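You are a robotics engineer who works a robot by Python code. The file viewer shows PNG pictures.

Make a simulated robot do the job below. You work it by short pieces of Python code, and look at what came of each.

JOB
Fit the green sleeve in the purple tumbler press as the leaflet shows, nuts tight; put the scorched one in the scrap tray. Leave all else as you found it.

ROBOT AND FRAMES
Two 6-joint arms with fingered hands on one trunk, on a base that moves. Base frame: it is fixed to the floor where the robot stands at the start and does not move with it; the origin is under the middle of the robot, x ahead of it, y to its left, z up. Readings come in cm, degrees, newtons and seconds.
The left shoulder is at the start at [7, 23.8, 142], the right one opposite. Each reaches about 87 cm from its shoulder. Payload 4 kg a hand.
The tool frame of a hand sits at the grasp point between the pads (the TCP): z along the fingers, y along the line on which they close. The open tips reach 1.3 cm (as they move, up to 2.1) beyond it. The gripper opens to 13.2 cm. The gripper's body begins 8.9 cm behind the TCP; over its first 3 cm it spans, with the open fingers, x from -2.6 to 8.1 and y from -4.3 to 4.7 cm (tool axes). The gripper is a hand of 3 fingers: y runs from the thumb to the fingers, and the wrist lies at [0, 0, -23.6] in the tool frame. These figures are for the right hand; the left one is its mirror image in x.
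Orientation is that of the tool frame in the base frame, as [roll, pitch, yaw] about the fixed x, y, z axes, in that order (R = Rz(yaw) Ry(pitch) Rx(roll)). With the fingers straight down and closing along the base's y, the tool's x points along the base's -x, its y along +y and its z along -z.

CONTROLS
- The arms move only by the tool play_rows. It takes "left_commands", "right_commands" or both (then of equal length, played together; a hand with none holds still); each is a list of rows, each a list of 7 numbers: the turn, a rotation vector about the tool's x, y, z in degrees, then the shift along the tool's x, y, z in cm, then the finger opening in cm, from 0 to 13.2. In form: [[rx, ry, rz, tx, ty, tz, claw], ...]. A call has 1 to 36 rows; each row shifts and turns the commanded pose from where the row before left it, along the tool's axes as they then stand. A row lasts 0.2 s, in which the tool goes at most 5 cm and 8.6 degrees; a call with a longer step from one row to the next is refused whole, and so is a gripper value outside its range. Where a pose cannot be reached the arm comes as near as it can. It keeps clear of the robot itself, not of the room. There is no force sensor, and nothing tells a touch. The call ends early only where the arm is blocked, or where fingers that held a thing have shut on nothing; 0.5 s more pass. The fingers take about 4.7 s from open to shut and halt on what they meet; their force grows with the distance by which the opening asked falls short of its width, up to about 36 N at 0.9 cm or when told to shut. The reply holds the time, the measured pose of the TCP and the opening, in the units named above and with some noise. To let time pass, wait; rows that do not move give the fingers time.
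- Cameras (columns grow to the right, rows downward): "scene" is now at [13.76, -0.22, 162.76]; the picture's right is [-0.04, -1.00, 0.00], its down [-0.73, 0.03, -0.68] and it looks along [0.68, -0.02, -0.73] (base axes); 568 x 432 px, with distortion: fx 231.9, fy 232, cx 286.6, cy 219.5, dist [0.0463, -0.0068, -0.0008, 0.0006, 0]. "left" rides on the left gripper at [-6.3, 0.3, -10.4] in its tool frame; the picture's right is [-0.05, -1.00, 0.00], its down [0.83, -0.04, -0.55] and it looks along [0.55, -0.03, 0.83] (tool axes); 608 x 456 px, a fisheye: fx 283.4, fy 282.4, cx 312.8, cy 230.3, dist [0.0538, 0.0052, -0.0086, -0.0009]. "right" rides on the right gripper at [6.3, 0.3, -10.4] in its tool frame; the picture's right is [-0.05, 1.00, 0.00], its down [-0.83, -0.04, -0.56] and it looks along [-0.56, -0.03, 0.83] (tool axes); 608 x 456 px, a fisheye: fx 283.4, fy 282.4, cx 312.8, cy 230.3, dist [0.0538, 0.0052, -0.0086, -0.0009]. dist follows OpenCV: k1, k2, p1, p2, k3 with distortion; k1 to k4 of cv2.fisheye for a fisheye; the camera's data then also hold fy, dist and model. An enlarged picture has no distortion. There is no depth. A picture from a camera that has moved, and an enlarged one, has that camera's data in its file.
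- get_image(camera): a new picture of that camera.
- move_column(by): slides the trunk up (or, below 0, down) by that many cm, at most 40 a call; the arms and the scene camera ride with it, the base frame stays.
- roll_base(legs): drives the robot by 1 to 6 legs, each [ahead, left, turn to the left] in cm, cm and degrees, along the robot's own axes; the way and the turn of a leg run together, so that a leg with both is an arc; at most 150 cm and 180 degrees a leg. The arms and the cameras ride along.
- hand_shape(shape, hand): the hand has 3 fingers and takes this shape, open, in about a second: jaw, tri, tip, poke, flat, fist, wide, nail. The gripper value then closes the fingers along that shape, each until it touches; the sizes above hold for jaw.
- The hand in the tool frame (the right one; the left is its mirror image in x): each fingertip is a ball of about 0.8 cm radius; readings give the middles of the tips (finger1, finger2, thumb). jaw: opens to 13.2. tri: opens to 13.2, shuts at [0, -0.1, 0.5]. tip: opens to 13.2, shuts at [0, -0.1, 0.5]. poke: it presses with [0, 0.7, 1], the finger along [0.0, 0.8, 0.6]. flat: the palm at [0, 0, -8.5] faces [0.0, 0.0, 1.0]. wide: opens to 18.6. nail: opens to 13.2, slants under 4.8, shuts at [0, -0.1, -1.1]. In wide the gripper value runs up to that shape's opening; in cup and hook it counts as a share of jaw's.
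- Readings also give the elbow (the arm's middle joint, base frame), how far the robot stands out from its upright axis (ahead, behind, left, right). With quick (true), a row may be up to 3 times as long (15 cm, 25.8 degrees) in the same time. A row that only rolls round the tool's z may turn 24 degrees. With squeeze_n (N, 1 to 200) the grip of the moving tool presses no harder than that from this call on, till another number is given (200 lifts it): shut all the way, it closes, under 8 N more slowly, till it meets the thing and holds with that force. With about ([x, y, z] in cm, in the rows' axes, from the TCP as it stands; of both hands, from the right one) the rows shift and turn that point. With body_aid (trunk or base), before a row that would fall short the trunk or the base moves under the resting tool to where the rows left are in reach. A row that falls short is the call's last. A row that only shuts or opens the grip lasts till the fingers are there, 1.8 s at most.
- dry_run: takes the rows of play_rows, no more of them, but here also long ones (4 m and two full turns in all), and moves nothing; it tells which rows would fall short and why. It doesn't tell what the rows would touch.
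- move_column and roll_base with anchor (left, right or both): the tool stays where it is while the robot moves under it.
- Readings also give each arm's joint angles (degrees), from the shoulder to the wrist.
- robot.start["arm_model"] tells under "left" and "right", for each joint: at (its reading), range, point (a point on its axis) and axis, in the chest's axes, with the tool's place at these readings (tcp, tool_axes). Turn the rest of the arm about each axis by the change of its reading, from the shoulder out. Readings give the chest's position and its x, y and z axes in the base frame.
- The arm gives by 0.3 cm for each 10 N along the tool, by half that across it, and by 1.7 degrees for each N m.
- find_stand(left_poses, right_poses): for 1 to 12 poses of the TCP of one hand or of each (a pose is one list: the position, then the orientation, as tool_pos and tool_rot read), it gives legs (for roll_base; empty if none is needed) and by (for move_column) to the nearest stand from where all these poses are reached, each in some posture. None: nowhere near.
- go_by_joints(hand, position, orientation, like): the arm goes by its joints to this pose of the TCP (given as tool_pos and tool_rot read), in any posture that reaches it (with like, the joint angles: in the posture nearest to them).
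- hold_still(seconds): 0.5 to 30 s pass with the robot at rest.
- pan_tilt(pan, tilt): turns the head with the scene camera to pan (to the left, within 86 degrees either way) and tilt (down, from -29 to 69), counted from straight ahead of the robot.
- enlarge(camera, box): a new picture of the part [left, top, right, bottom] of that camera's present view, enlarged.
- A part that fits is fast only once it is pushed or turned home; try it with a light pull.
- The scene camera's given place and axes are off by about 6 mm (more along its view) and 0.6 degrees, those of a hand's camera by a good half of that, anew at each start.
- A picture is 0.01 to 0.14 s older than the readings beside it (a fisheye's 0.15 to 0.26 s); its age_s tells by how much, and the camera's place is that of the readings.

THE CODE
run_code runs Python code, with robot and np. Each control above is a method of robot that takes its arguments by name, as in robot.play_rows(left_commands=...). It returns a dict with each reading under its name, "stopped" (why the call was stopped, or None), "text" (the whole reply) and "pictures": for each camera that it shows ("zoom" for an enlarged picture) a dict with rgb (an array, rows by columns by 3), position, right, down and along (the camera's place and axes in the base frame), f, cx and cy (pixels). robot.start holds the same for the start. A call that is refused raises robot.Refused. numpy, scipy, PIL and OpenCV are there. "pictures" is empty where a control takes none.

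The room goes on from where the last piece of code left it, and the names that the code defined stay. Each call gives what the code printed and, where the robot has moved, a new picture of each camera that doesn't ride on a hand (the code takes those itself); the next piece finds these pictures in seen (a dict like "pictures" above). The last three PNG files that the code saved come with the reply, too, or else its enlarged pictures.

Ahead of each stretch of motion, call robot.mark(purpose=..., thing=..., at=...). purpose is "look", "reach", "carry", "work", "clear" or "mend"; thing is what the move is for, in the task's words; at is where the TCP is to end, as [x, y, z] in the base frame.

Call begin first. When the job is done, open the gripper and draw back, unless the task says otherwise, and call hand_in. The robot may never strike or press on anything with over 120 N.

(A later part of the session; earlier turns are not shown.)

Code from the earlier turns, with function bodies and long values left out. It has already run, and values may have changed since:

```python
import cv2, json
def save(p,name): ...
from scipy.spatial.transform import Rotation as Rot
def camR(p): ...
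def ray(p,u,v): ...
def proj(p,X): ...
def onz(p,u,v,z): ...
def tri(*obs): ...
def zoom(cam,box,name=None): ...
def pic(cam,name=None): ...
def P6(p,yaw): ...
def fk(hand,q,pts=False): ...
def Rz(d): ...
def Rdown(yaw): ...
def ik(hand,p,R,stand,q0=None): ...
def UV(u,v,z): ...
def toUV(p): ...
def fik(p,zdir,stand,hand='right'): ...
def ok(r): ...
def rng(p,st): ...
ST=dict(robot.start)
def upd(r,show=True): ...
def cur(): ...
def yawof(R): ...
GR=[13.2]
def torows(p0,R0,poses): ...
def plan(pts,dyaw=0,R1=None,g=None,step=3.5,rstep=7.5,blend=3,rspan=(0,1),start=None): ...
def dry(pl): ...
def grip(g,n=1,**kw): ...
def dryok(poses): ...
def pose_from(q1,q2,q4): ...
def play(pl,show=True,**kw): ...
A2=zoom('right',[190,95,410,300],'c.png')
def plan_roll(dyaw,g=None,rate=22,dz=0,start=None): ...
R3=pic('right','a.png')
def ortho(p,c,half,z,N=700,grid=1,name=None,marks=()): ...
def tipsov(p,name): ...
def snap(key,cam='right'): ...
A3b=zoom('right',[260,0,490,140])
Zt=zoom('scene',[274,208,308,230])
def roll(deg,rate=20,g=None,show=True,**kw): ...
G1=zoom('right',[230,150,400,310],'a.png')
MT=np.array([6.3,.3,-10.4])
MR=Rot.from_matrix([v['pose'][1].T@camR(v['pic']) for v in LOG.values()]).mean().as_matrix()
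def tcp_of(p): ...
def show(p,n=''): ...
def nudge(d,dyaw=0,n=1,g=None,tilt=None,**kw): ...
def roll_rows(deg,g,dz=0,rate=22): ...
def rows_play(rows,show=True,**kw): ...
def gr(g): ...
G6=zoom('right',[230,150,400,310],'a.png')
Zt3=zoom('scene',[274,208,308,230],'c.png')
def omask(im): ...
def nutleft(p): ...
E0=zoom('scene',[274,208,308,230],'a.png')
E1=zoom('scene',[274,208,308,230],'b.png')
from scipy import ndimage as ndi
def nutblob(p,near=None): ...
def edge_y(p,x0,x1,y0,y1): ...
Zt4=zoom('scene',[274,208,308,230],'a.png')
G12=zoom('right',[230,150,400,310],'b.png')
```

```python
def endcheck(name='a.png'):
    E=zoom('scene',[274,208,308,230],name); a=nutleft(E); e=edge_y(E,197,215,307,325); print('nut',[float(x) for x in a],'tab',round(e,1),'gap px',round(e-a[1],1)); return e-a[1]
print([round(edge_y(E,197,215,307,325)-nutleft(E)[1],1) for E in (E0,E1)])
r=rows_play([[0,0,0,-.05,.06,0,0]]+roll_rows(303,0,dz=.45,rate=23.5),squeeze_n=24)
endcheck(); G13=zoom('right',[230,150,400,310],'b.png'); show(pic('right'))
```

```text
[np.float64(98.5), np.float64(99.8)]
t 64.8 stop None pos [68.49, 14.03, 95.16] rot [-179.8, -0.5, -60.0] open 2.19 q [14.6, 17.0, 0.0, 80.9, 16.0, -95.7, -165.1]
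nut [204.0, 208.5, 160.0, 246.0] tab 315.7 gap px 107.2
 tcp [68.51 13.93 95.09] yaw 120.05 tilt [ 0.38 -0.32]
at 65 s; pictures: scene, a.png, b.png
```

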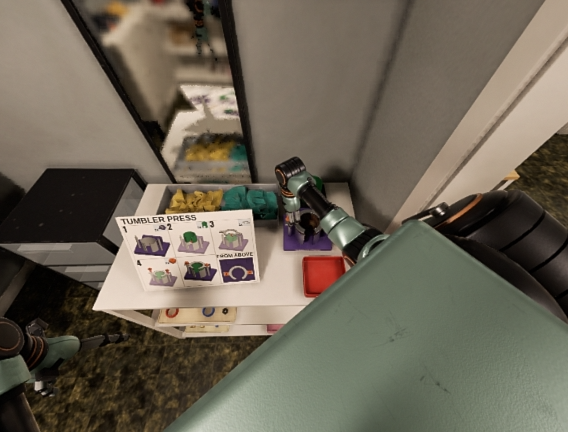

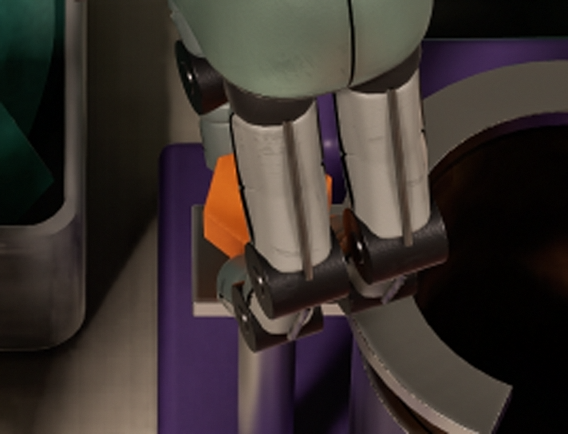

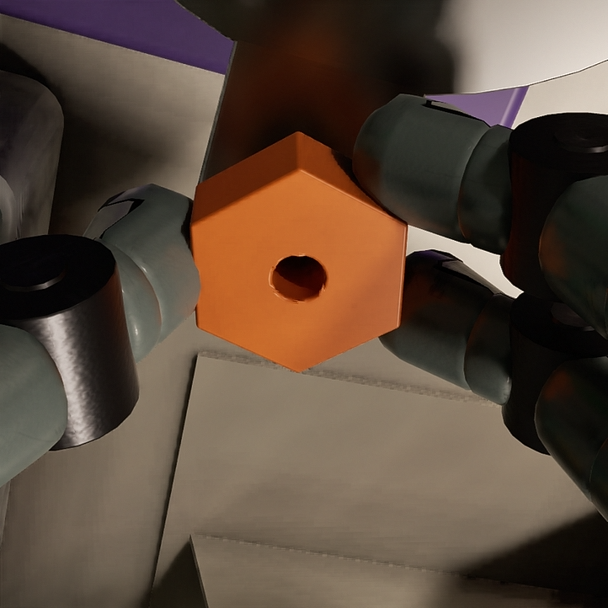

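```python
robot.mark(purpose='carry',thing='left nut of the tumbler press',at=[68.5,14,97.5])
r=nudge([0,0,.5]); g=endcheck()
if g>115:
    r=nudge([0,0,2],n=2)
    _=zoom('right',[230,100,400,310],'b.png')
ZA=zoom('scene',[235,205,355,315],'c.png')
```

```text
open 2.18 q7 -164.7 tcp [68.25 14.   95.67] yaw 119.74 tilt [ 0.24 -0.25]
nut [207.0, 201.1, 152.0, 239.3] tab 314.9 gap px 113.8
at 65 s; pictures: scene, a.png, c.png
```

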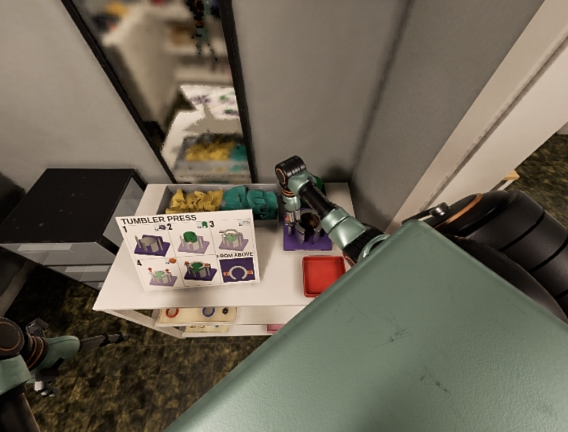

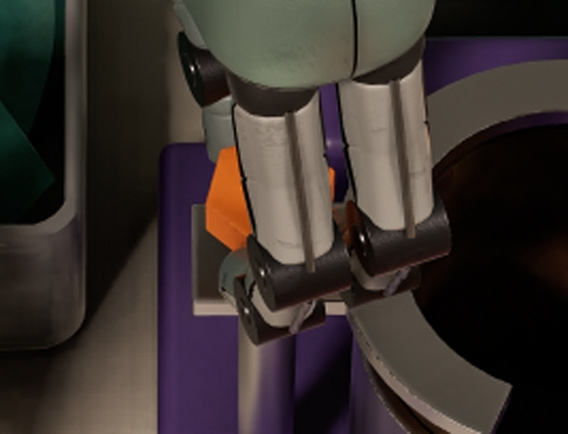

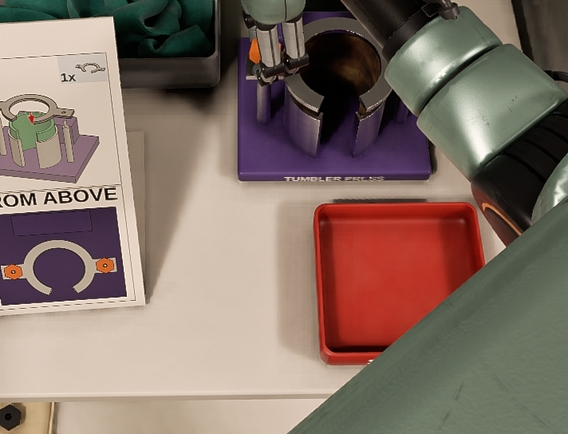

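```python
save(A3b,'a.png')
print('box back L',tri((A2,421,509),(R3,319,4)),'back R',tri((A2,180,486),(R3,463,14)))
print(tri((Zt,310-21,45),(R3,319,4)), tri((Zt,308-21,143),(R3,319,47)))
ortho(A3b,(78,8),9,87.5,name='b.png'); _=ortho(ZA,(57,14),18,80,grid=2,name='c.png')
```

```text
box back L (array([78.85, 14.43, 87.09]), [0.05, 0.05]) back R (array([80.8 ,  3.17, 87.18]), [0.15, 0.15])
(array([78.79, 14.54, 87.22]), [0.06, 0.06]) (array([75.47, 14.09, 87.48]), [0.04, 0.04])
at 65 s; pictures: a.png, b.png, c.png
```

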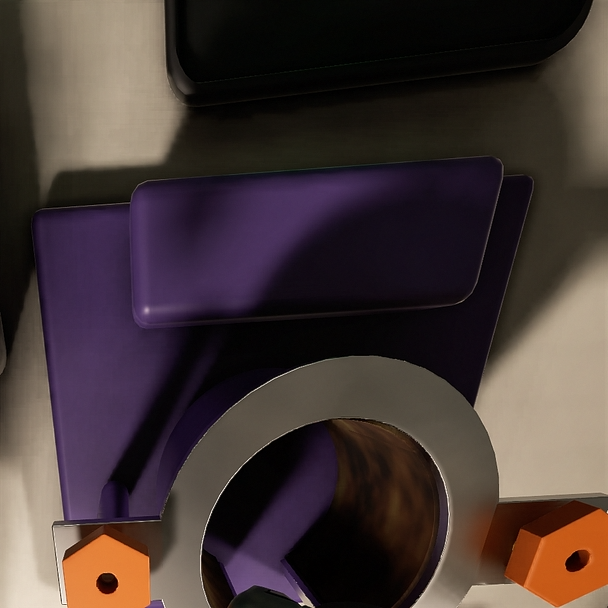

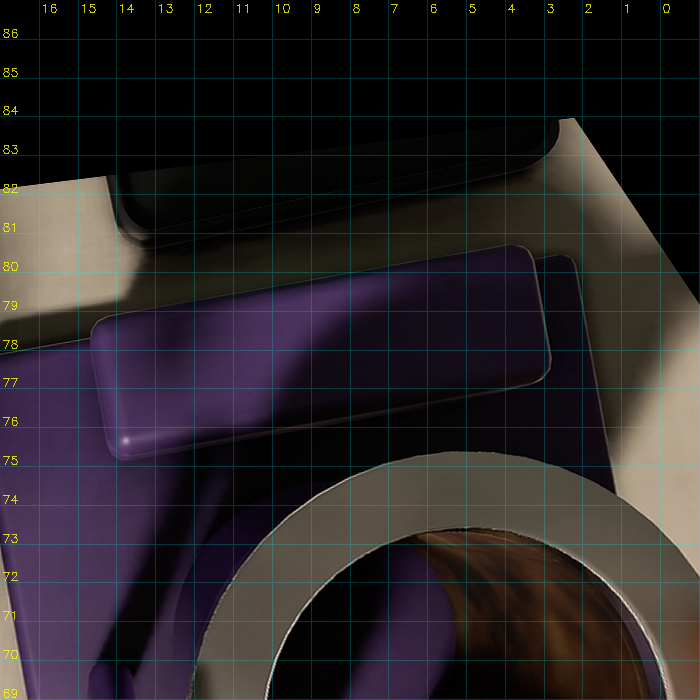

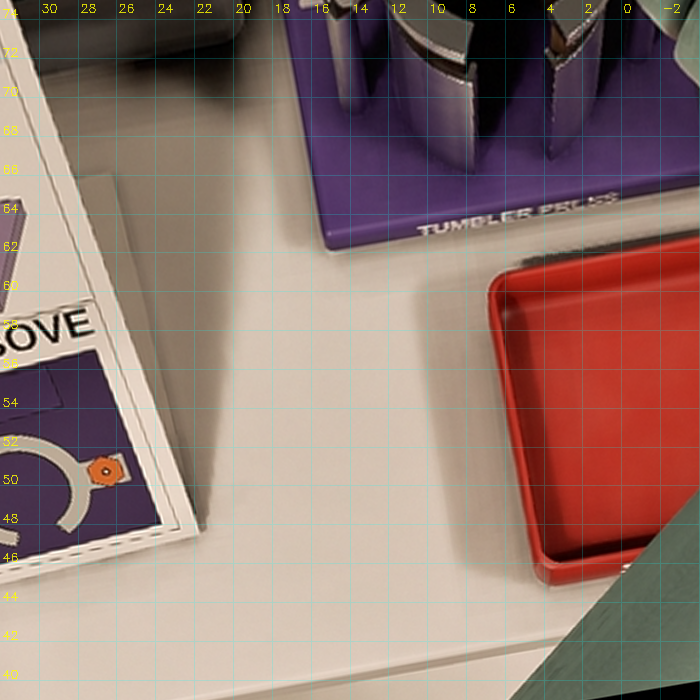

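```python
def tiltR(tx,ty,yaw):
    # tool z gets base-x,y components tx,ty (deg)
    return Rot.from_rotvec([ty,-tx,0],degrees=True).as_matrix()@Rdown(yaw)
CP=[np.array([68.52,14.0,95.67]),tiltR(.25,-.3,119.8)]; print(np.degrees(CP[1][:2,2]))
def run(rows,free=True,k=.3,show_=True,**kw):
    for i in range(0,len(rows),36):
        part=rows[i:i+36]
        t=robot.dry_run(right_commands=part)['text']
        if 'fall short' in t: raise RuntimeError(t)
        r=upd(robot.play_rows(right_commands=part,**kw),False); GR[0]=part[-1][6]
        if r['stopped'] or 'out of reach' in r['text']:
            print(r['text']); CP[0],CP[1]=cur(); raise RuntimeError('stopped')
        for w in part:
            CP[0]=CP[0]+CP[1]@np.array(w[3:6]); CP[1]=CP[1]@Rot.from_rotvec(w[:3],degrees=True).as_matrix()
    P1,R1=cur(); P2,R2=tcp_of(pic('right')); P=(P1+P2)/2; R=Rot.from_matrix([R1,R2]).mean().as_matrix()
    dP=P-CP[0]; dR=Rot.from_matrix(R@CP[1].T).as_rotvec()
    if show_: print(f"t {ST['t']} cmd {CP[0]} yaw {yawof(CP[1]):.1f} | meas-cmd {dP} rot {np.degrees(dR)} open {ST['right_opening']} q7 {ST['right_joint angles'][6]}")
    if free: CP[0]=CP[0]+k*dP; CP[1]=Rot.from_rotvec(k*dR).as_matrix()@CP[1]
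    return r
def wrap(a): return (a+180)%360-180
def path(pts,dyaw=0,yaw=None,**kw):
    if yaw is not None: dyaw=wrap(yaw-yawof(CP[1]))
    return torows(*plan(pts,dyaw=dyaw,start=tuple(CP),**kw))
def sw(pts,dyaw=0,**kw): return path(pts,dyaw,**kw)
PARKL=np.array([77.35,12.5]); PARKR=np.array([78.67,5.0])
robot.mark(purpose='carry',thing='left nut of the tumbler press',at=[*PARKL,89.1])
r=run(path([[68.52,14.0,98.3],[*PARKL,98.3],[*PARKL,90.3]],yaw=10,step=2.5,blend=1.5,rspan=(.08,.75),rstep=8.3))
H1=zoom('right',[200,110,430,330],'a.png'); snap('h1'); H1s=zoom('scene',[274,190,334,240],'b.png'); tipsov(H1s,'b.png')
_=pic('right','c.png')
```

```text
[ 0.25 -0.3 ]
t 70.4 cmd [77.35 12.5  90.3 ] yaw 10.0 | meas-cmd [0.01 0.1  0.02] rot [ 0.05 -0.22  0.08] open 2.19 q7 -66.6
at 70 s; pictures: scene, a.png, b.png, c.png
```

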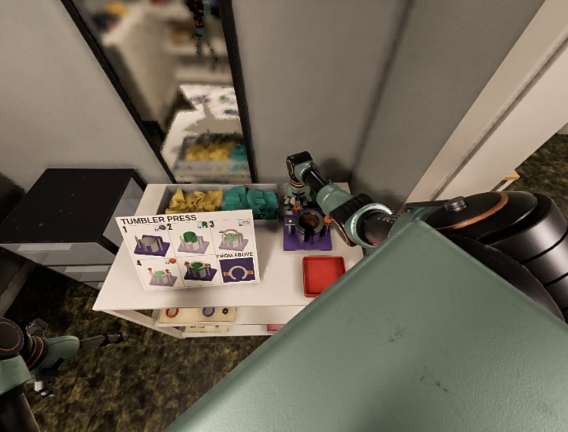

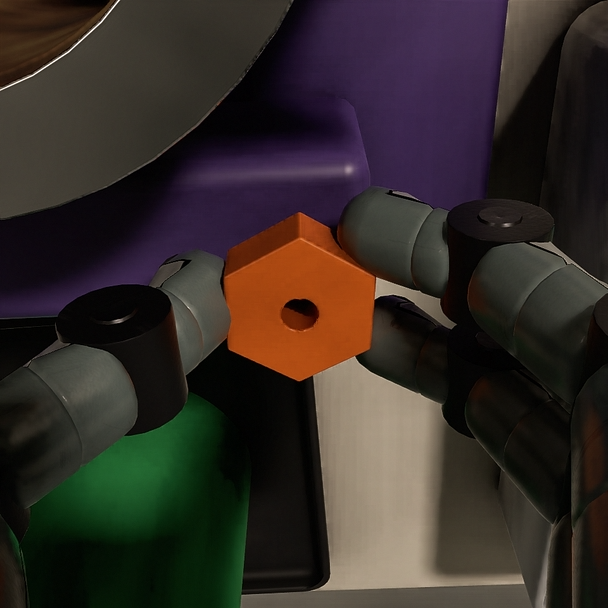

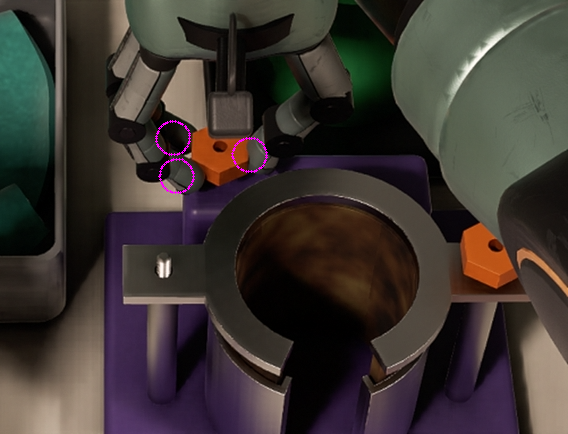

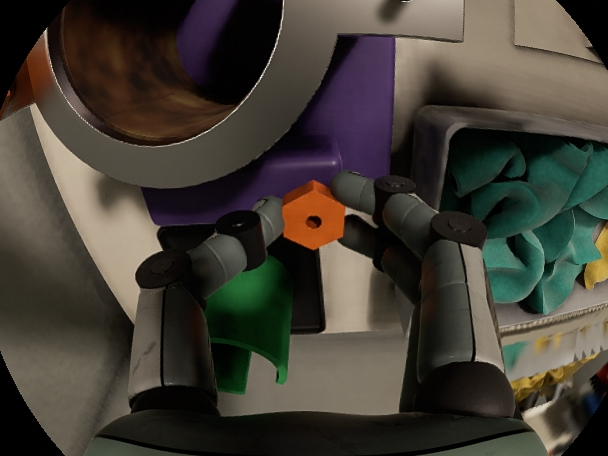

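```python
for z in (86.5,87,87.5):
    print(z,'back edge u',toUV(onz(H1,30,315,z))[0].round(2),toUV(onz(A3b,300,169,z))[0].round(2),'left edge v',toUV(onz(H1,371,180,z))[1].round(2),toUV(onz(A3b,131,250,z))[1].round(2),'front',toUV(onz(A3b,300,319,z))[0].round(2))
print(toUV([*PARKL,0]),toUV([*PARKR,0]))
```

```text
86.5 back edge u 80.71 80.35 left edge v 0.61 0.86 front 76.41
87 back edge u 80.4 80.25 left edge v 0.56 0.87 front 76.39
87.5 back edge u 80.1 80.16 left edge v 0.51 0.88 front 76.38
[78.35 -1.12  0.  ] [78.34 -8.74  0.  ]
at 70 s; pictures: none, as the robot has not moved
```

```python
PARKL=UV(78.28,-1.25,0)[:2]; PARKR=UV(78.28,-8.75,0)[:2]
r=run(path([[*PARKL,89.0]],step=.8),free=False)
H2=zoom('right',[200,110,430,330],'a.png'); H2s=zoom('scene',[274,190,334,240],'b.png')
print(nutblob(H1),nutblob(H2),nutblob(H1s),nutblob(H2s))
```

```text
t 71.5 cmd [77.31 12.36 89.  ] yaw 10.0 | meas-cmd [0.05 0.03 0.11] rot [ 0.02 -0.15 -0.03] open 2.19 q7 -67.4
[  300.34   305.76 16641.  ] [  300.39   305.93 16601.  ] [ 484.69  258.08 2210.  ] [ 480.91  259.34 1778.  ]
at 71 s; pictures: scene, a.png, b.png
```

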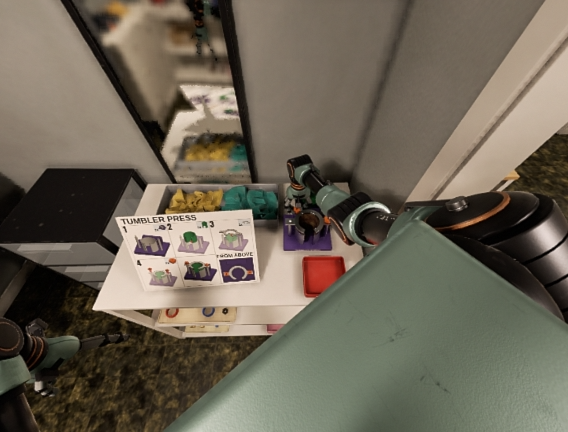

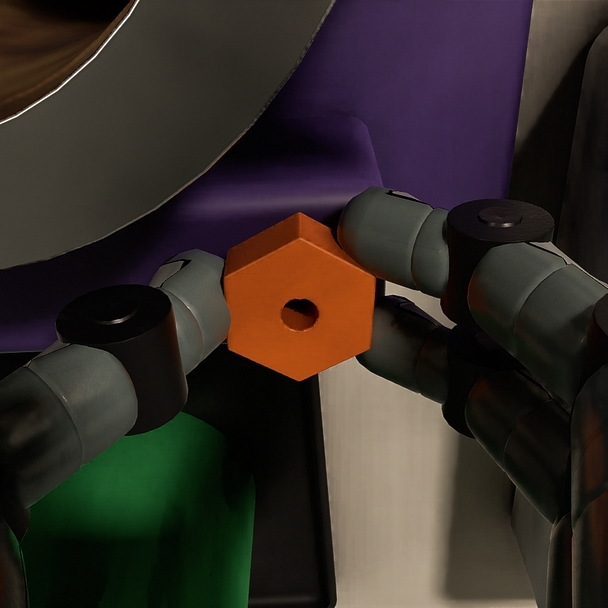

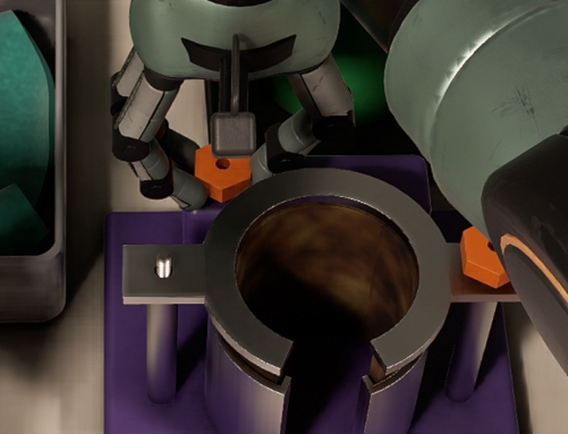

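```python
r=run(path([[*PARKL,88.8]]),free=False)
H3=zoom('right',[200,110,430,330],'a.png')
for H in (H1,H2,H3): print(nutblob(H),edge_y(H,5,15,190,300))
```

```text
t 72.0 cmd [77.31 12.36 88.8 ] yaw 10.0 | meas-cmd [ 0.05 -0.05  0.29] rot [ 0.09 -0.23  0.06] open 2.19 q7 -67.6
[  300.34   305.76 16641.  ] 217.04408413178348
[  300.39   305.93 16601.  ] 267.0464461299934
[  300.38   306.59 16546.  ] 267.532309936728
at 72 s; pictures: scene, a.png
```

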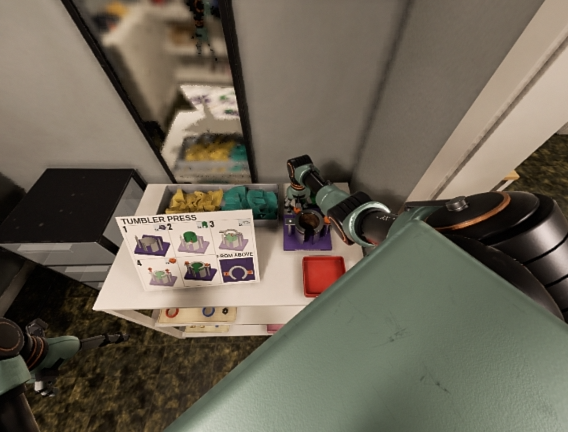

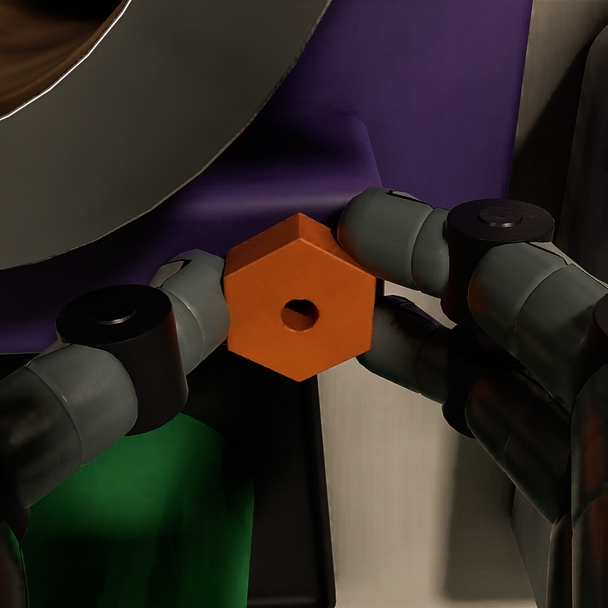

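```python
robot.mark(purpose='clear',thing='left nut of the tumbler press',at=[*PARKL,89.05])
r=run(path([[*PARKL,89.05]],g=4.4),free=False)
H4=zoom('right',[230,150,400,310],'a.png'); snap('h4')
NR=np.array([70.95,-.16])
robot.mark(purpose='reach',thing='right nut of the tumbler press',at=[*NR,94.45])
r=run(path([[*PARKL,98.5],[*NR,98.5],[*NR,96.6]],dyaw=-180,step=2.5,blend=1.5,rspan=(.2,1),rstep=8.4))
J1=zoom('right',[230,150,400,310],'b.png'); snap('j1'); J1w=zoom('right',[40,60,400,300],'c.png')
```

```text
t 72.7 cmd [77.31 12.36 89.05] yaw 10.0 | meas-cmd [ 0.15 -0.05  0.12] rot [-0.01 -0.18  0.04] open 2.56 q7 -67.5
t 79.8 cmd [70.95 -0.16 96.6 ] yaw -170.0 | meas-cmd [0.02 0.06 0.  ] rot [ 0.11 -0.17  0.01] open 4.43 q7 128.2
at 80 s; pictures: scene, a.png, b.png, c.png
```

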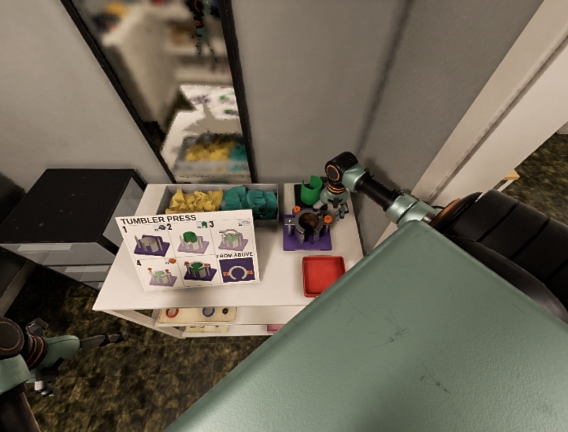

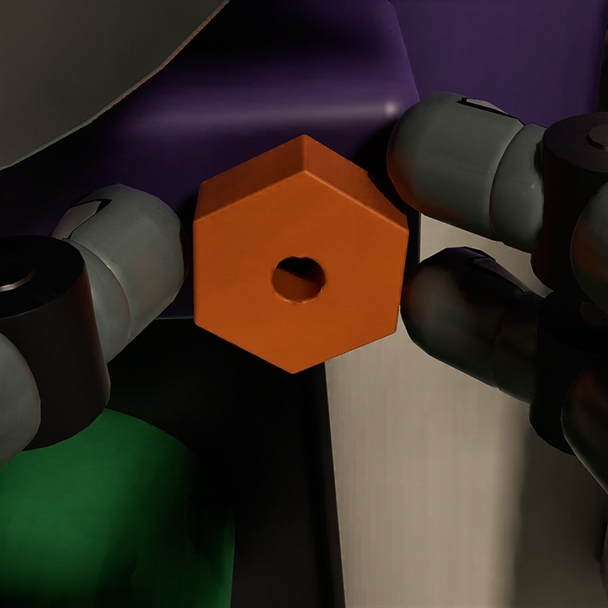

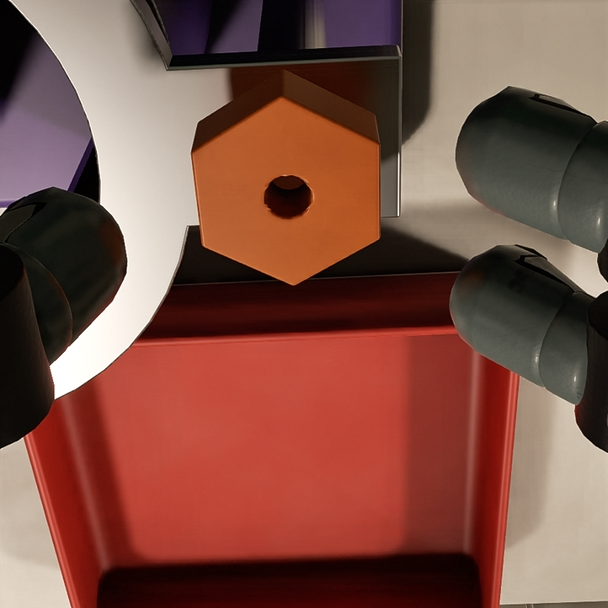

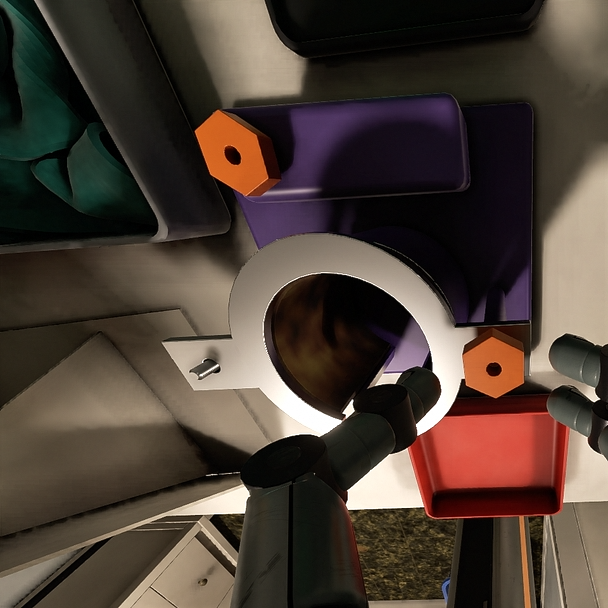

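```python
def intool(p,u,v,zt):
    P,R=tcp_of(p); o,d=ray(p,u,v); o=R.T@(o-P); d=R.T@d; return o+d*(zt-o[2])/d[2]
OFF=intool(G1,287,273,.05); OFF[2]=0; print('axis offset',OFF)
t=intool(J1,288.5,196.5,CP[0][2]-94.35)-OFF; X=CP[0]+CP[1]@t; print(t,X)
NR=X[:2]; NL=np.array([68.53,14.02])
r=run(path([[*NR,94.42]],yaw=-170,step=1.2,g=3.6))
J2=zoom('right',[230,150,400,310],'a.png'); print(nutblob(J2),nutblob(G6),nutblob(G12))
```

```text
axis offset [-0.17 -0.14  0.  ]
[-0.05  0.    2.25] [70.91 -0.15 94.35]
t 80.9 cmd [70.91 -0.15 94.42] yaw -170.0 | meas-cmd [ 0.01  0.03 -0.07] rot [0.08 0.06 0.07] open 3.4 q7 125.8
[  294.05   263.08 31549.  ] [  335.01   249.39 15948.  ] [ 355.24  239.36 8710.  ]
at 81 s; pictures: scene, a.png
```

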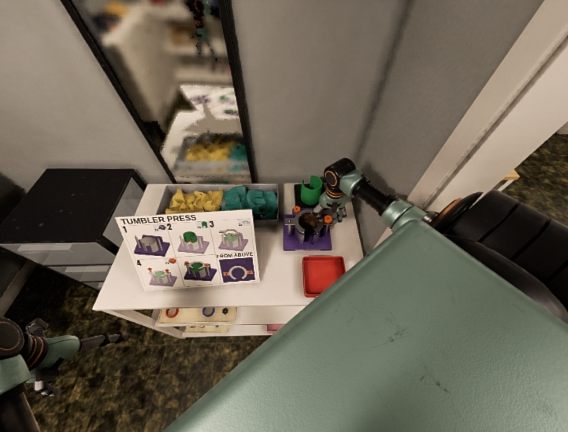

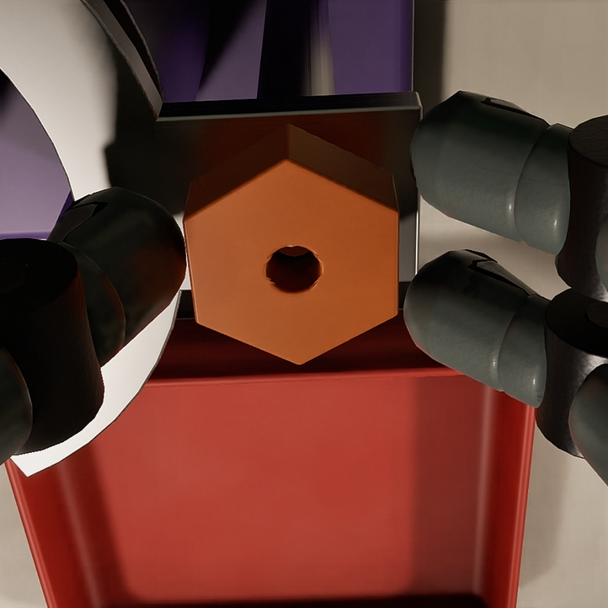

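```python
robot.mark(purpose='work',thing='right nut of the tumbler press',at=[*NR,94.5])
r=run([[0,0,0,.03,.04,0,3.4]]+gr(0)+[[0,0,-a,0,0,0,0] for a in (4,8,12,16)]+[[0,0,-22,0,0,-.007,0]]*11+[[0,0,-10,0,0,0,0]],free=False,squeeze_n=28)
_=zoom('right',[230,150,400,310],'a.png')
r=run(gr(4.0)+roll_rows(-302,4.0,rate=23.5))
J3=zoom('right',[230,150,400,310],'b.png'); K0=zoom('scene',[305,205,339,229],'c.png')
```

```text
t 85.7 cmd [70.95 -0.18 94.48] yaw 122.0 | meas-cmd [ 0.11  0.1  -0.07] rot [0.1  0.27 0.07] open 2.27 q7 -166.3
t 89.9 cmd [70.95 -0.18 94.48] yaw -180.0 | meas-cmd [ 0.02 -0.08  0.04] rot [-0.02  0.01 -0.13] open 4.02 q7 136.1
at 90 s; pictures: scene, a.png, b.png, c.png
```

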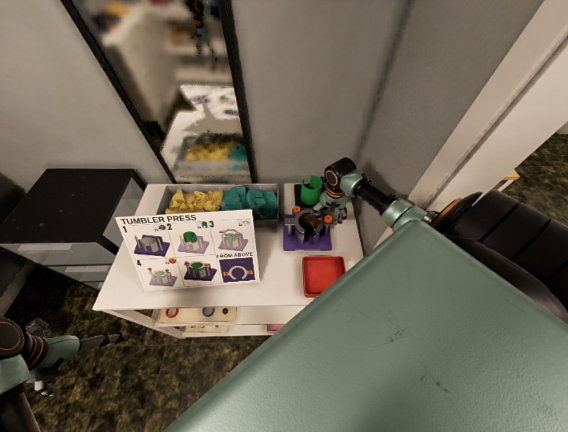

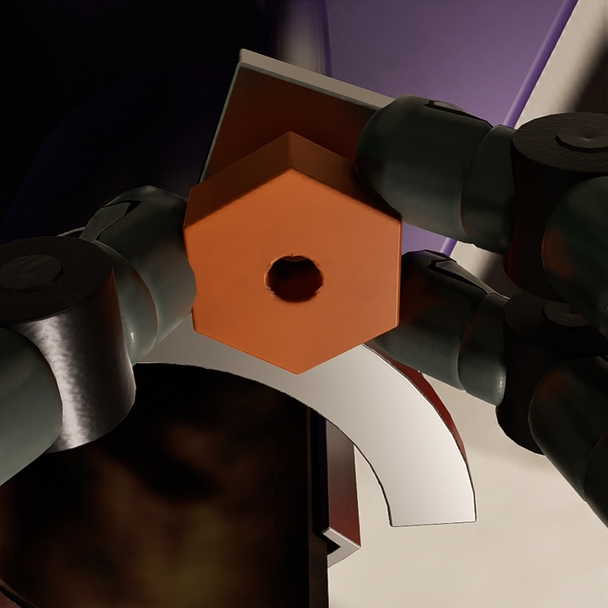

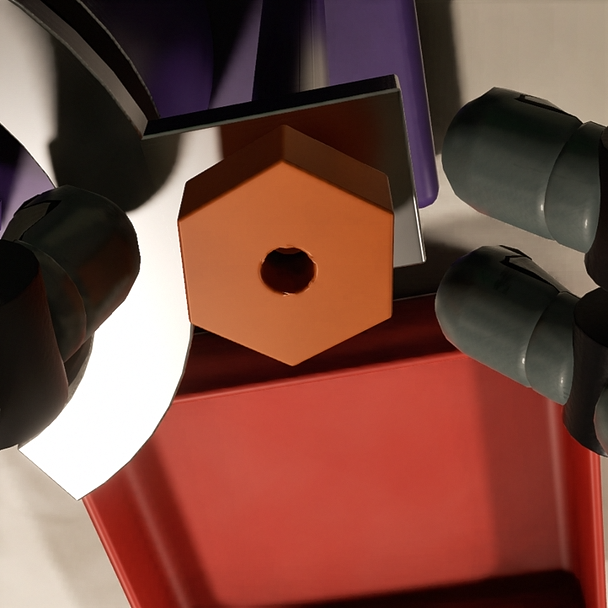

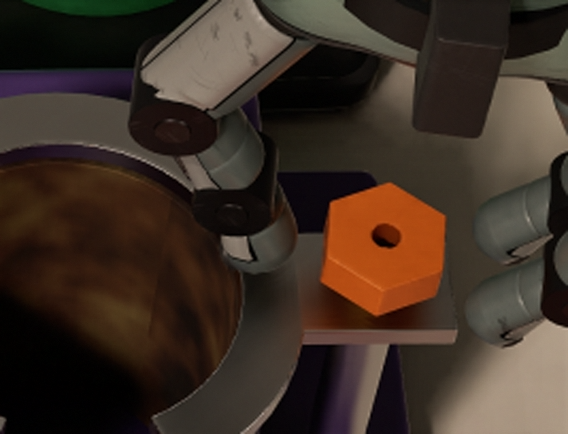

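```python
for i in range(3):
    r=run(gr(0)+roll_rows(302,0,dz=.085,rate=23.5)+gr(4.0)+roll_rows(-301.5,4.0,rate=23.5),squeeze_n=24,k=.15)
    J=zoom('right',[230,150,400,310],'a.png' if i==0 else 'b.png'); K=zoom('scene',[305,205,339,229],'c.png'); print(nutblob(K0),nutblob(K))
```

```text
t 98.2 cmd [70.96 -0.2  94.57] yaw -179.5 | meas-cmd [0.02 0.06 0.09] rot [-0.01  0.12 -0.12] open 3.9 q7 135.6
[  383.59   248.75 12525.  ] [  384.09   246.7  12551.  ]
t 106.5 cmd [70.96 -0.19 94.67] yaw -179.0 | meas-cmd [ 0.07 -0.04  0.1 ] rot [-0.01 -0.11 -0.16] open 4.1 q7 135.4
[  383.59   248.75 12525.  ] [  384.81   244.62 12572.  ]
t 114.7 cmd [70.97 -0.2  94.77] yaw -178.6 | meas-cmd [0.03 0.13 0.13] rot [-0.02 -0.17 -0.16] open 3.94 q7 135.1
[  383.59   248.75 12525.  ] [  385.48   242.65 12597.  ]
at 115 s; pictures: scene, a.png, b.png, c.png
```

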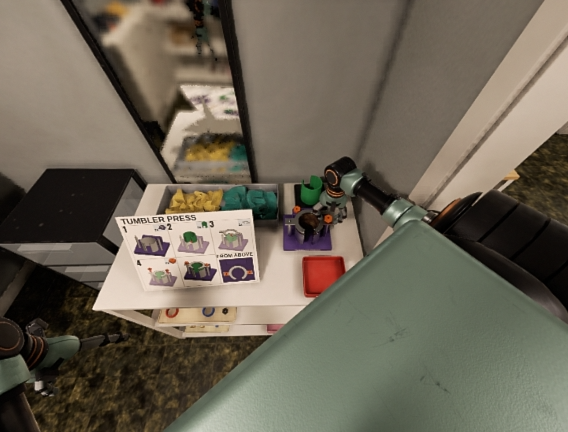

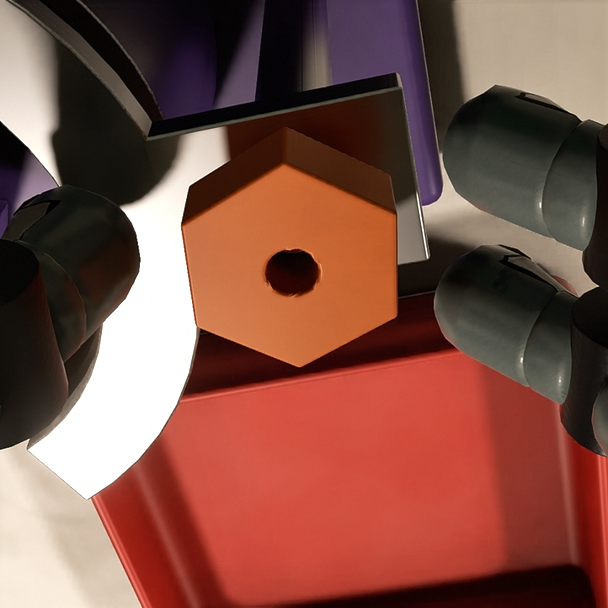

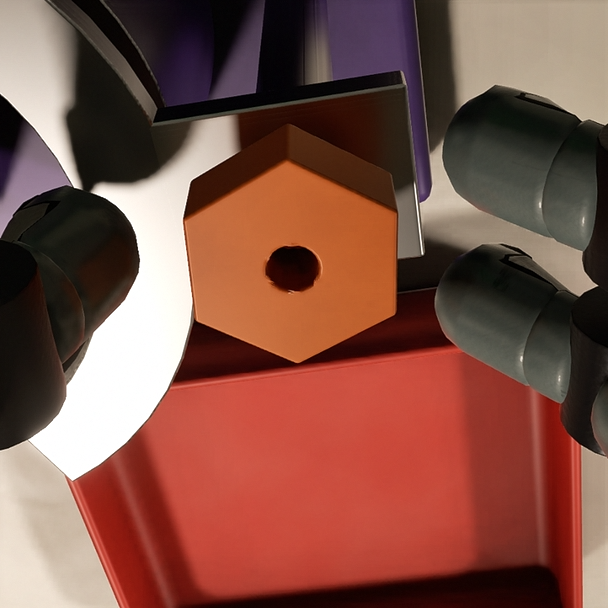

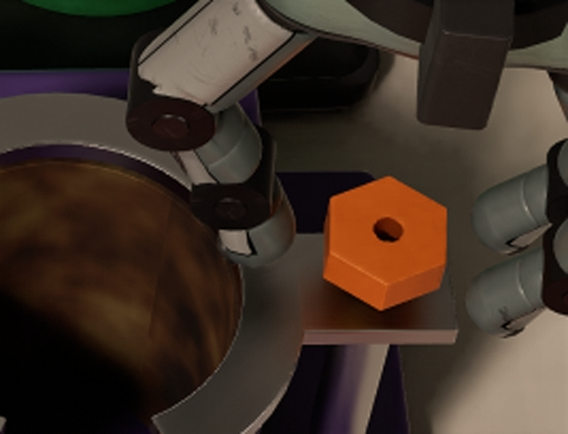

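```python
r=run(gr(0)+roll_rows(303,0,dz=.5,rate=23.5),squeeze_n=24,free=False)
J5=zoom('right',[230,150,400,310],'a.png'); K5=zoom('scene',[305,205,339,229],'b.png')
```

```text
t 119.2 cmd [70.98 -0.18 95.29] yaw 124.4 | meas-cmd [-0.02  0.04  0.12] rot [0.19 0.09 0.54] open 2.09 q7 -168.0
at 119 s; pictures: scene, a.png, b.png
```

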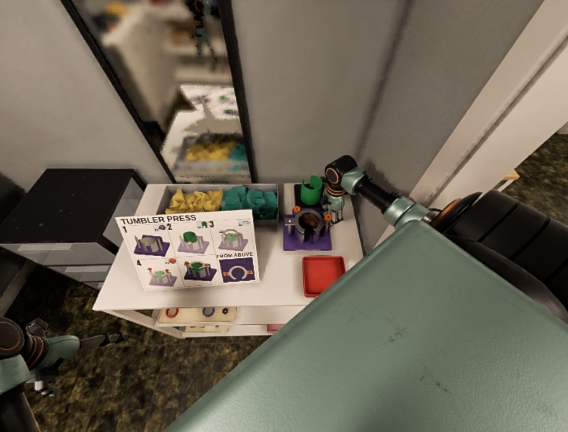

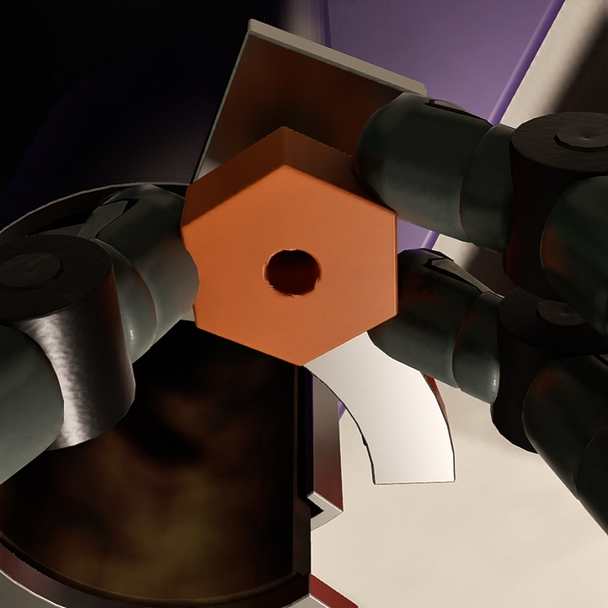

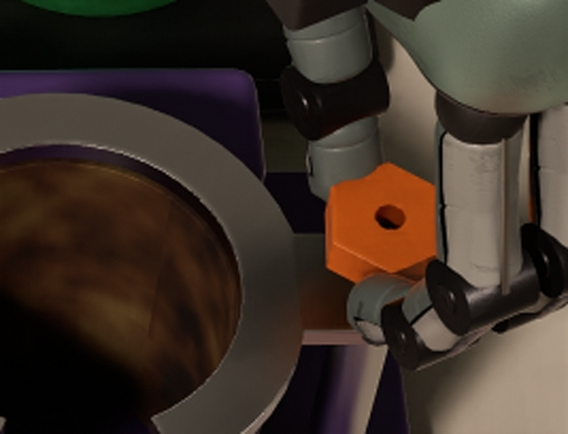

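```python
def fast(pts,dyaw,**kw):
    """path whose turn is a pure roll about the tool's z"""
    kw.setdefault('rstep',15)
    rows=path(pts,dyaw,R1=CP[1]@Rz(-dyaw),**kw); R=CP[1].copy(); out=[]; Rt=CP[1].copy()
    for w in rows:
        d=R@np.array(w[3:6]); R=R@Rot.from_rotvec(w[:3],degrees=True).as_matrix()
        out.append([0,0,w[2],*map(float,Rt.T@d),w[6]]); Rt=Rt@Rz(w[2])
    return out
robot.mark(purpose='carry',thing='right nut of the tumbler press',at=[*PARKR,89.1])
rows=fast([[*CP[0][:2],98.5],[*PARKR,98.5],[*PARKR,90.2]],dyaw=-170-yawof(CP[1]),step=2.5,blend=1.5,rspan=(.06,.7),rstep=22); print(len(rows))
r=run(rows)
H5=zoom('right',[200,110,430,330],'a.png')
print('nut in tool',intool(J5,292,272.5,.1)-OFF)
_=ortho(H5,PARKR,5,87.25,name='b.png',marks=[(*CP[0][:2],.7)])
```

```text
23
Traceback (most recent call last):
  File "code45", line 12, in <module>
    r=run(rows)
  File "code36", line 11, in run
    r=upd(robot.play_rows(right_commands=part,**kw),False); GR[0]=part[-1][6]
          ~~~~~~~~~~~~~~~^^^^^^^^^^^^^^^^^^^^^^^^^^
Refused: row 3 steps farther than a row can; nothing moved
at 119 s; pictures: scene
```

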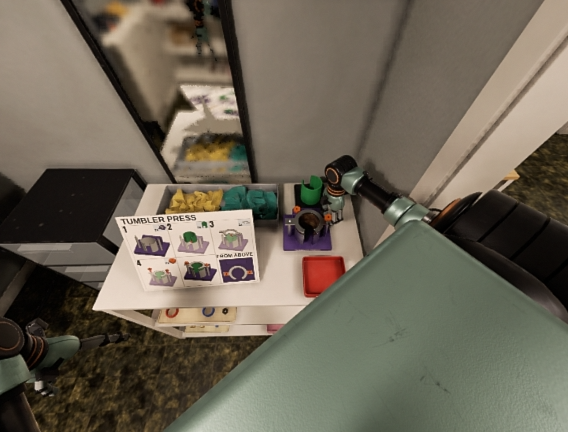

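```python
def chain(*segs):
    """segs: (pts,dyaw,kw) joined into one list of rows"""
    st=tuple(CP); rows=[]; g0=GR[0]
    for pts,dyaw,kw in segs:
        pl=plan(pts,dyaw=dyaw,start=st,**kw); rows+=torows(*pl); st=pl[2][-1][:2]; GR[0]=rows[-1][6]
    GR[0]=g0; return rows
def flow(pts,dyaw=0,g=None,step=2.5,rstep=8.4,blend=1.5,rspan=(0,1),R1=None):
    """one flowing path, timed row by row by whichever of shift and turn is the slower"""
    p0,R0,D=plan(pts,dyaw=dyaw,R1=R1,g=g,step=.03,rstep=.3,blend=blend,rspan=rspan,start=tuple(CP))
    D=[(p0,R0,D[0][2])]+D
    c=np.array([max(np.linalg.norm(b[0]-a[0])/step,np.degrees(np.arccos(np.clip((np.trace(a[1].T@b[1])-1)/2,-1,1)))/rstep) for a,b in zip(D,D[1:])]); C=np.r_[0,np.cumsum(c)]
    n=int(np.ceil(C[-1]*1.03)); w=np.r_[.33,.67,np.ones(max(n-2,0)),.67,.33]; S=np.cumsum(w)/w.sum()*C[-1]
    return torows(p0,R0,[D[int(np.argmin(np.abs(C-s)))] for s in S[:-1]]+[D[-1]])
rows=flow([[*CP[0][:2],98.5],[*PARKR,98.5],[*PARKR,90.2]],dyaw=-170-yawof(CP[1]),step=1.5,rspan=(.04,.72)); print(len(rows))
r=run(rows)
H5=zoom('right',[200,110,430,330],'a.png')
print('nut in tool',intool(J5,292,272.5,.1)-OFF)
_=ortho(H5,PARKR,5,87.25,name='b.png',marks=[(*CP[0][:2],.7)])
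```

```text
43
t 128.9 cmd [78.61  4.98 90.2 ] yaw -170.0 | meas-cmd [-0.07  0.09  0.12] rot [ 0.01 -0.14  0.27] open 1.99 q7 110.6
nut in tool [-0.03  0.06  0.1 ]
at 129 s; pictures: scene, a.png, b.png
```

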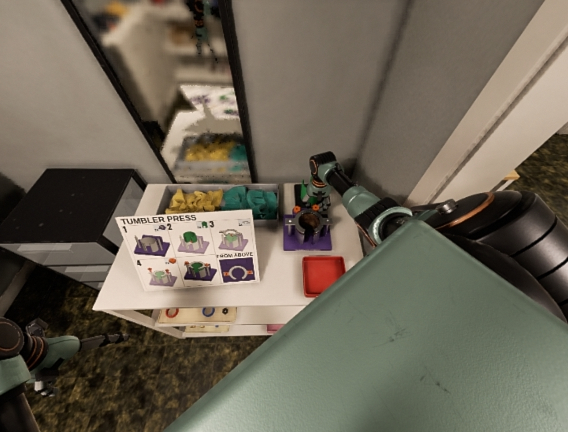

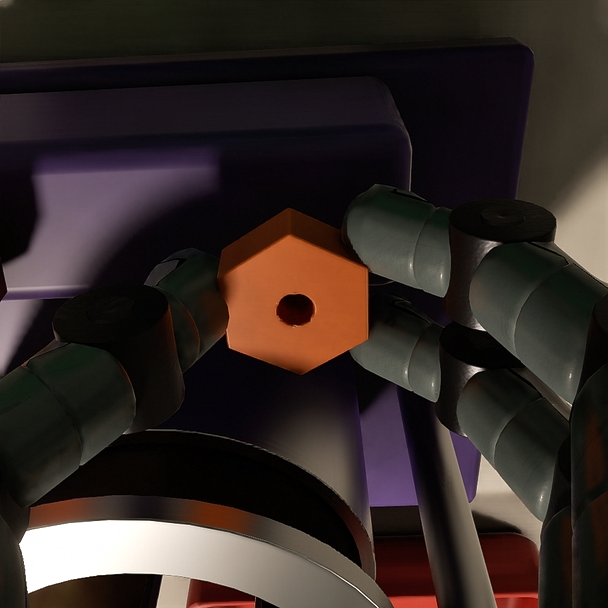

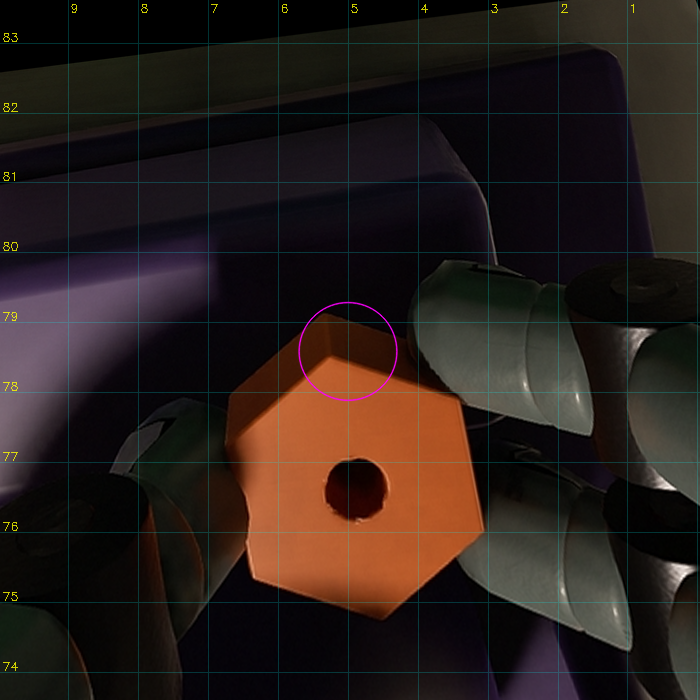

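```python
PARKR=np.array([78.85,5.03])
r=run(path([[*PARKR,88.95]],step=.7),free=False)
robot.mark(purpose='clear',thing='right nut of the tumbler press',at=[*PARKR,89.0])
r=run(gr(4.0),free=False)
H6=zoom('right',[230,150,400,310],'a.png'); snap('h6'); H6w=zoom('right',[60,150,420,420])
PC=(NL+np.array([70.98,-.17]))/2; print(PC, np.degrees(np.arctan2(*(NL-np.array([70.98,-.17]))[::-1]))-90)
robot.mark(purpose='reach',thing='clamp ring of the tumbler press',at=[*PC,93])
r=run(flow([[*PARKR,97],[*PC,97]],dyaw=40,step=1.3,blend=2,rspan=(.35,1),g=lambda s:4.0 if s<.33 else 13.2)+gr(13.2))
Q1=zoom('right',[90,20,520,360],'b.png'); snap('q1')
_=ortho(Q1,PC,10,92.5,name='c.png',marks=[(*PC,4.05),(*PC,5.55),(*NL,.3),(70.98,-.17,.3)])
```

```text
t 129.7 cmd [78.85  5.03 88.95] yaw -169.9 | meas-cmd [ 0.1  -0.    0.21] rot [ 0.01 -0.13  0.16] open 2.0 q7 109.0
t 130.8 cmd [78.85  5.03 88.95] yaw -169.9 | meas-cmd [ 0.02 -0.05  0.02] rot [ 0.06 -0.12  0.17] open 3.98 q7 109.0
[69.75  6.92] 9.79592784038988
t 134.8 cmd [69.76  6.92 97.  ] yaw -129.9 | meas-cmd [-0.1  -0.01  0.08] rot [-0.03  0.18 -0.16] open 13.2 q7 87.3
at 135 s; pictures: scene, a.png, b.png, c.png
```

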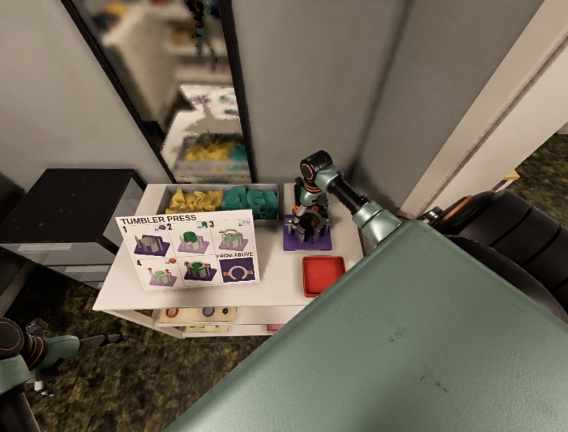

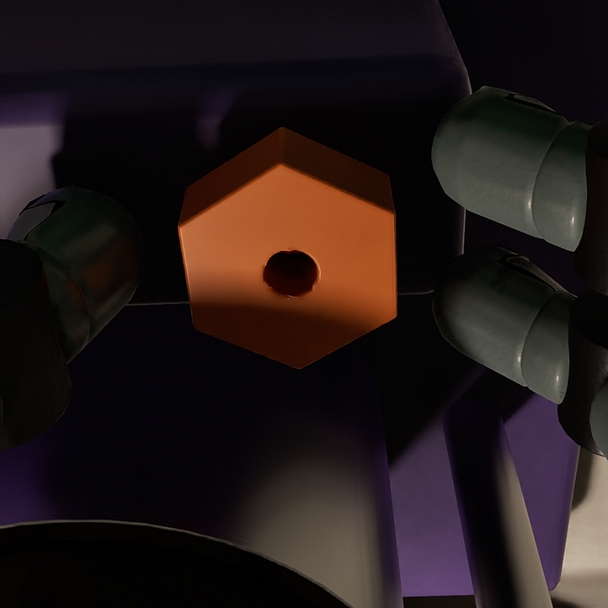

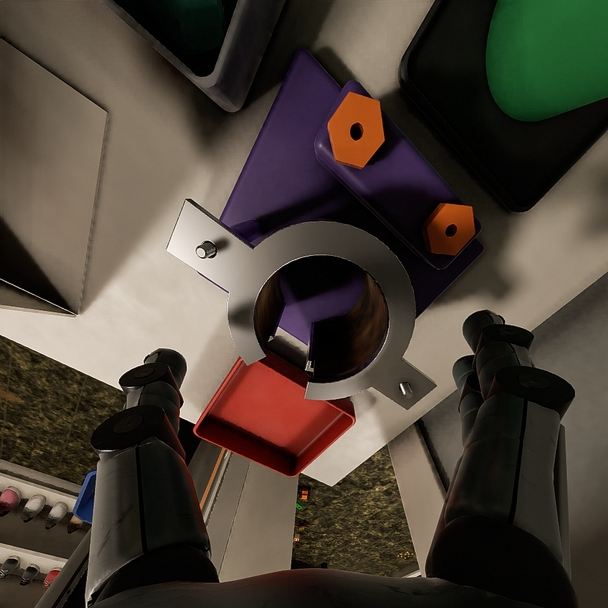

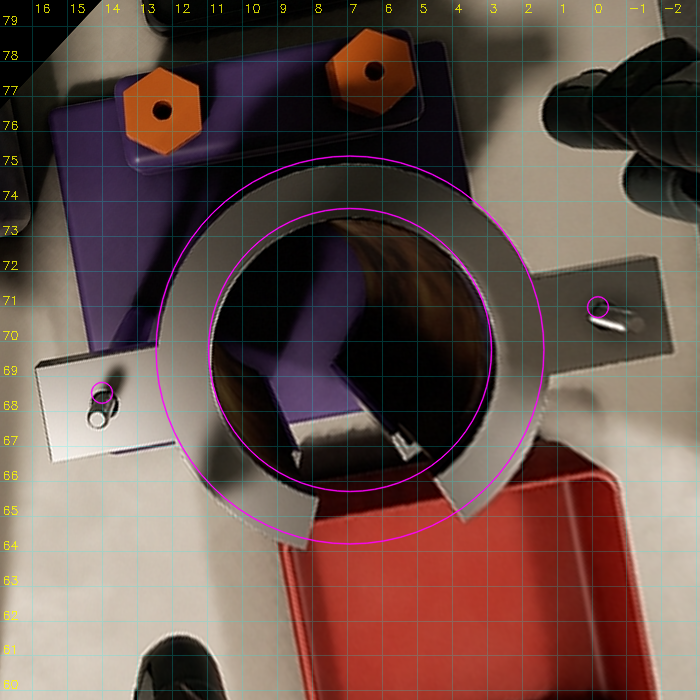

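```python
def fix(p,pose=None):
    """hand picture with the pose of the tracked tool and the found mount offset"""
    P0,R0=tcp_of(p); P,R=pose if pose is not None else (P0,R0); q=dict(p); M=R@MR
    q['position']=P+R@(MT-OFF); q['right'],q['down'],q['along']=M[:,0],M[:,1],M[:,2]; return q
def hz(box,name=None,cmd=True): return fix(zoom('right',box,name),tuple(CP) if cmd else None)
PC=np.array([69.73,6.91])
r=run(path([[*PC,93.2]],yaw=-130,step=1.6,g=12.2)); print(ST['right_fingertips'])
Q2=hz([90,20,520,360],'a.png'); Q2L=hz([130,40,260,170]); Q2R=hz([350,250,450,350]); Q2s=zoom('scene',[276,196,340,246])
r=run(gr(0),squeeze_n=14,free=False); print(ST['right_fingertips'])
Q3=hz([90,20,520,360],'b.png'); Q3s=zoom('scene',[276,196,340,246],'c.png')
```

```text
t 136.0 cmd [69.73  6.91 93.2 ] yaw -130.0 | meas-cmd [0.04 0.04 0.18] rot [-0.06  0.2  -0.04] open 11.9 q7 84.4
[[1.2, 6.8, 0.49], [-1.23, 6.73, 0.55], [0.08, -6.91, 0.51]]
t 138.1 cmd [69.74  6.92 93.25] yaw -130.0 | meas-cmd [0.04 0.01 0.07] rot [ 0.09  0.17 -0.07] open 10.35 q7 84.5
[[1.18, 5.91, 0.47], [-1.16, 5.93, 0.6], [-0.03, -6.18, 0.48]]
at 138 s; pictures: scene, a.png, b.png, c.png
```

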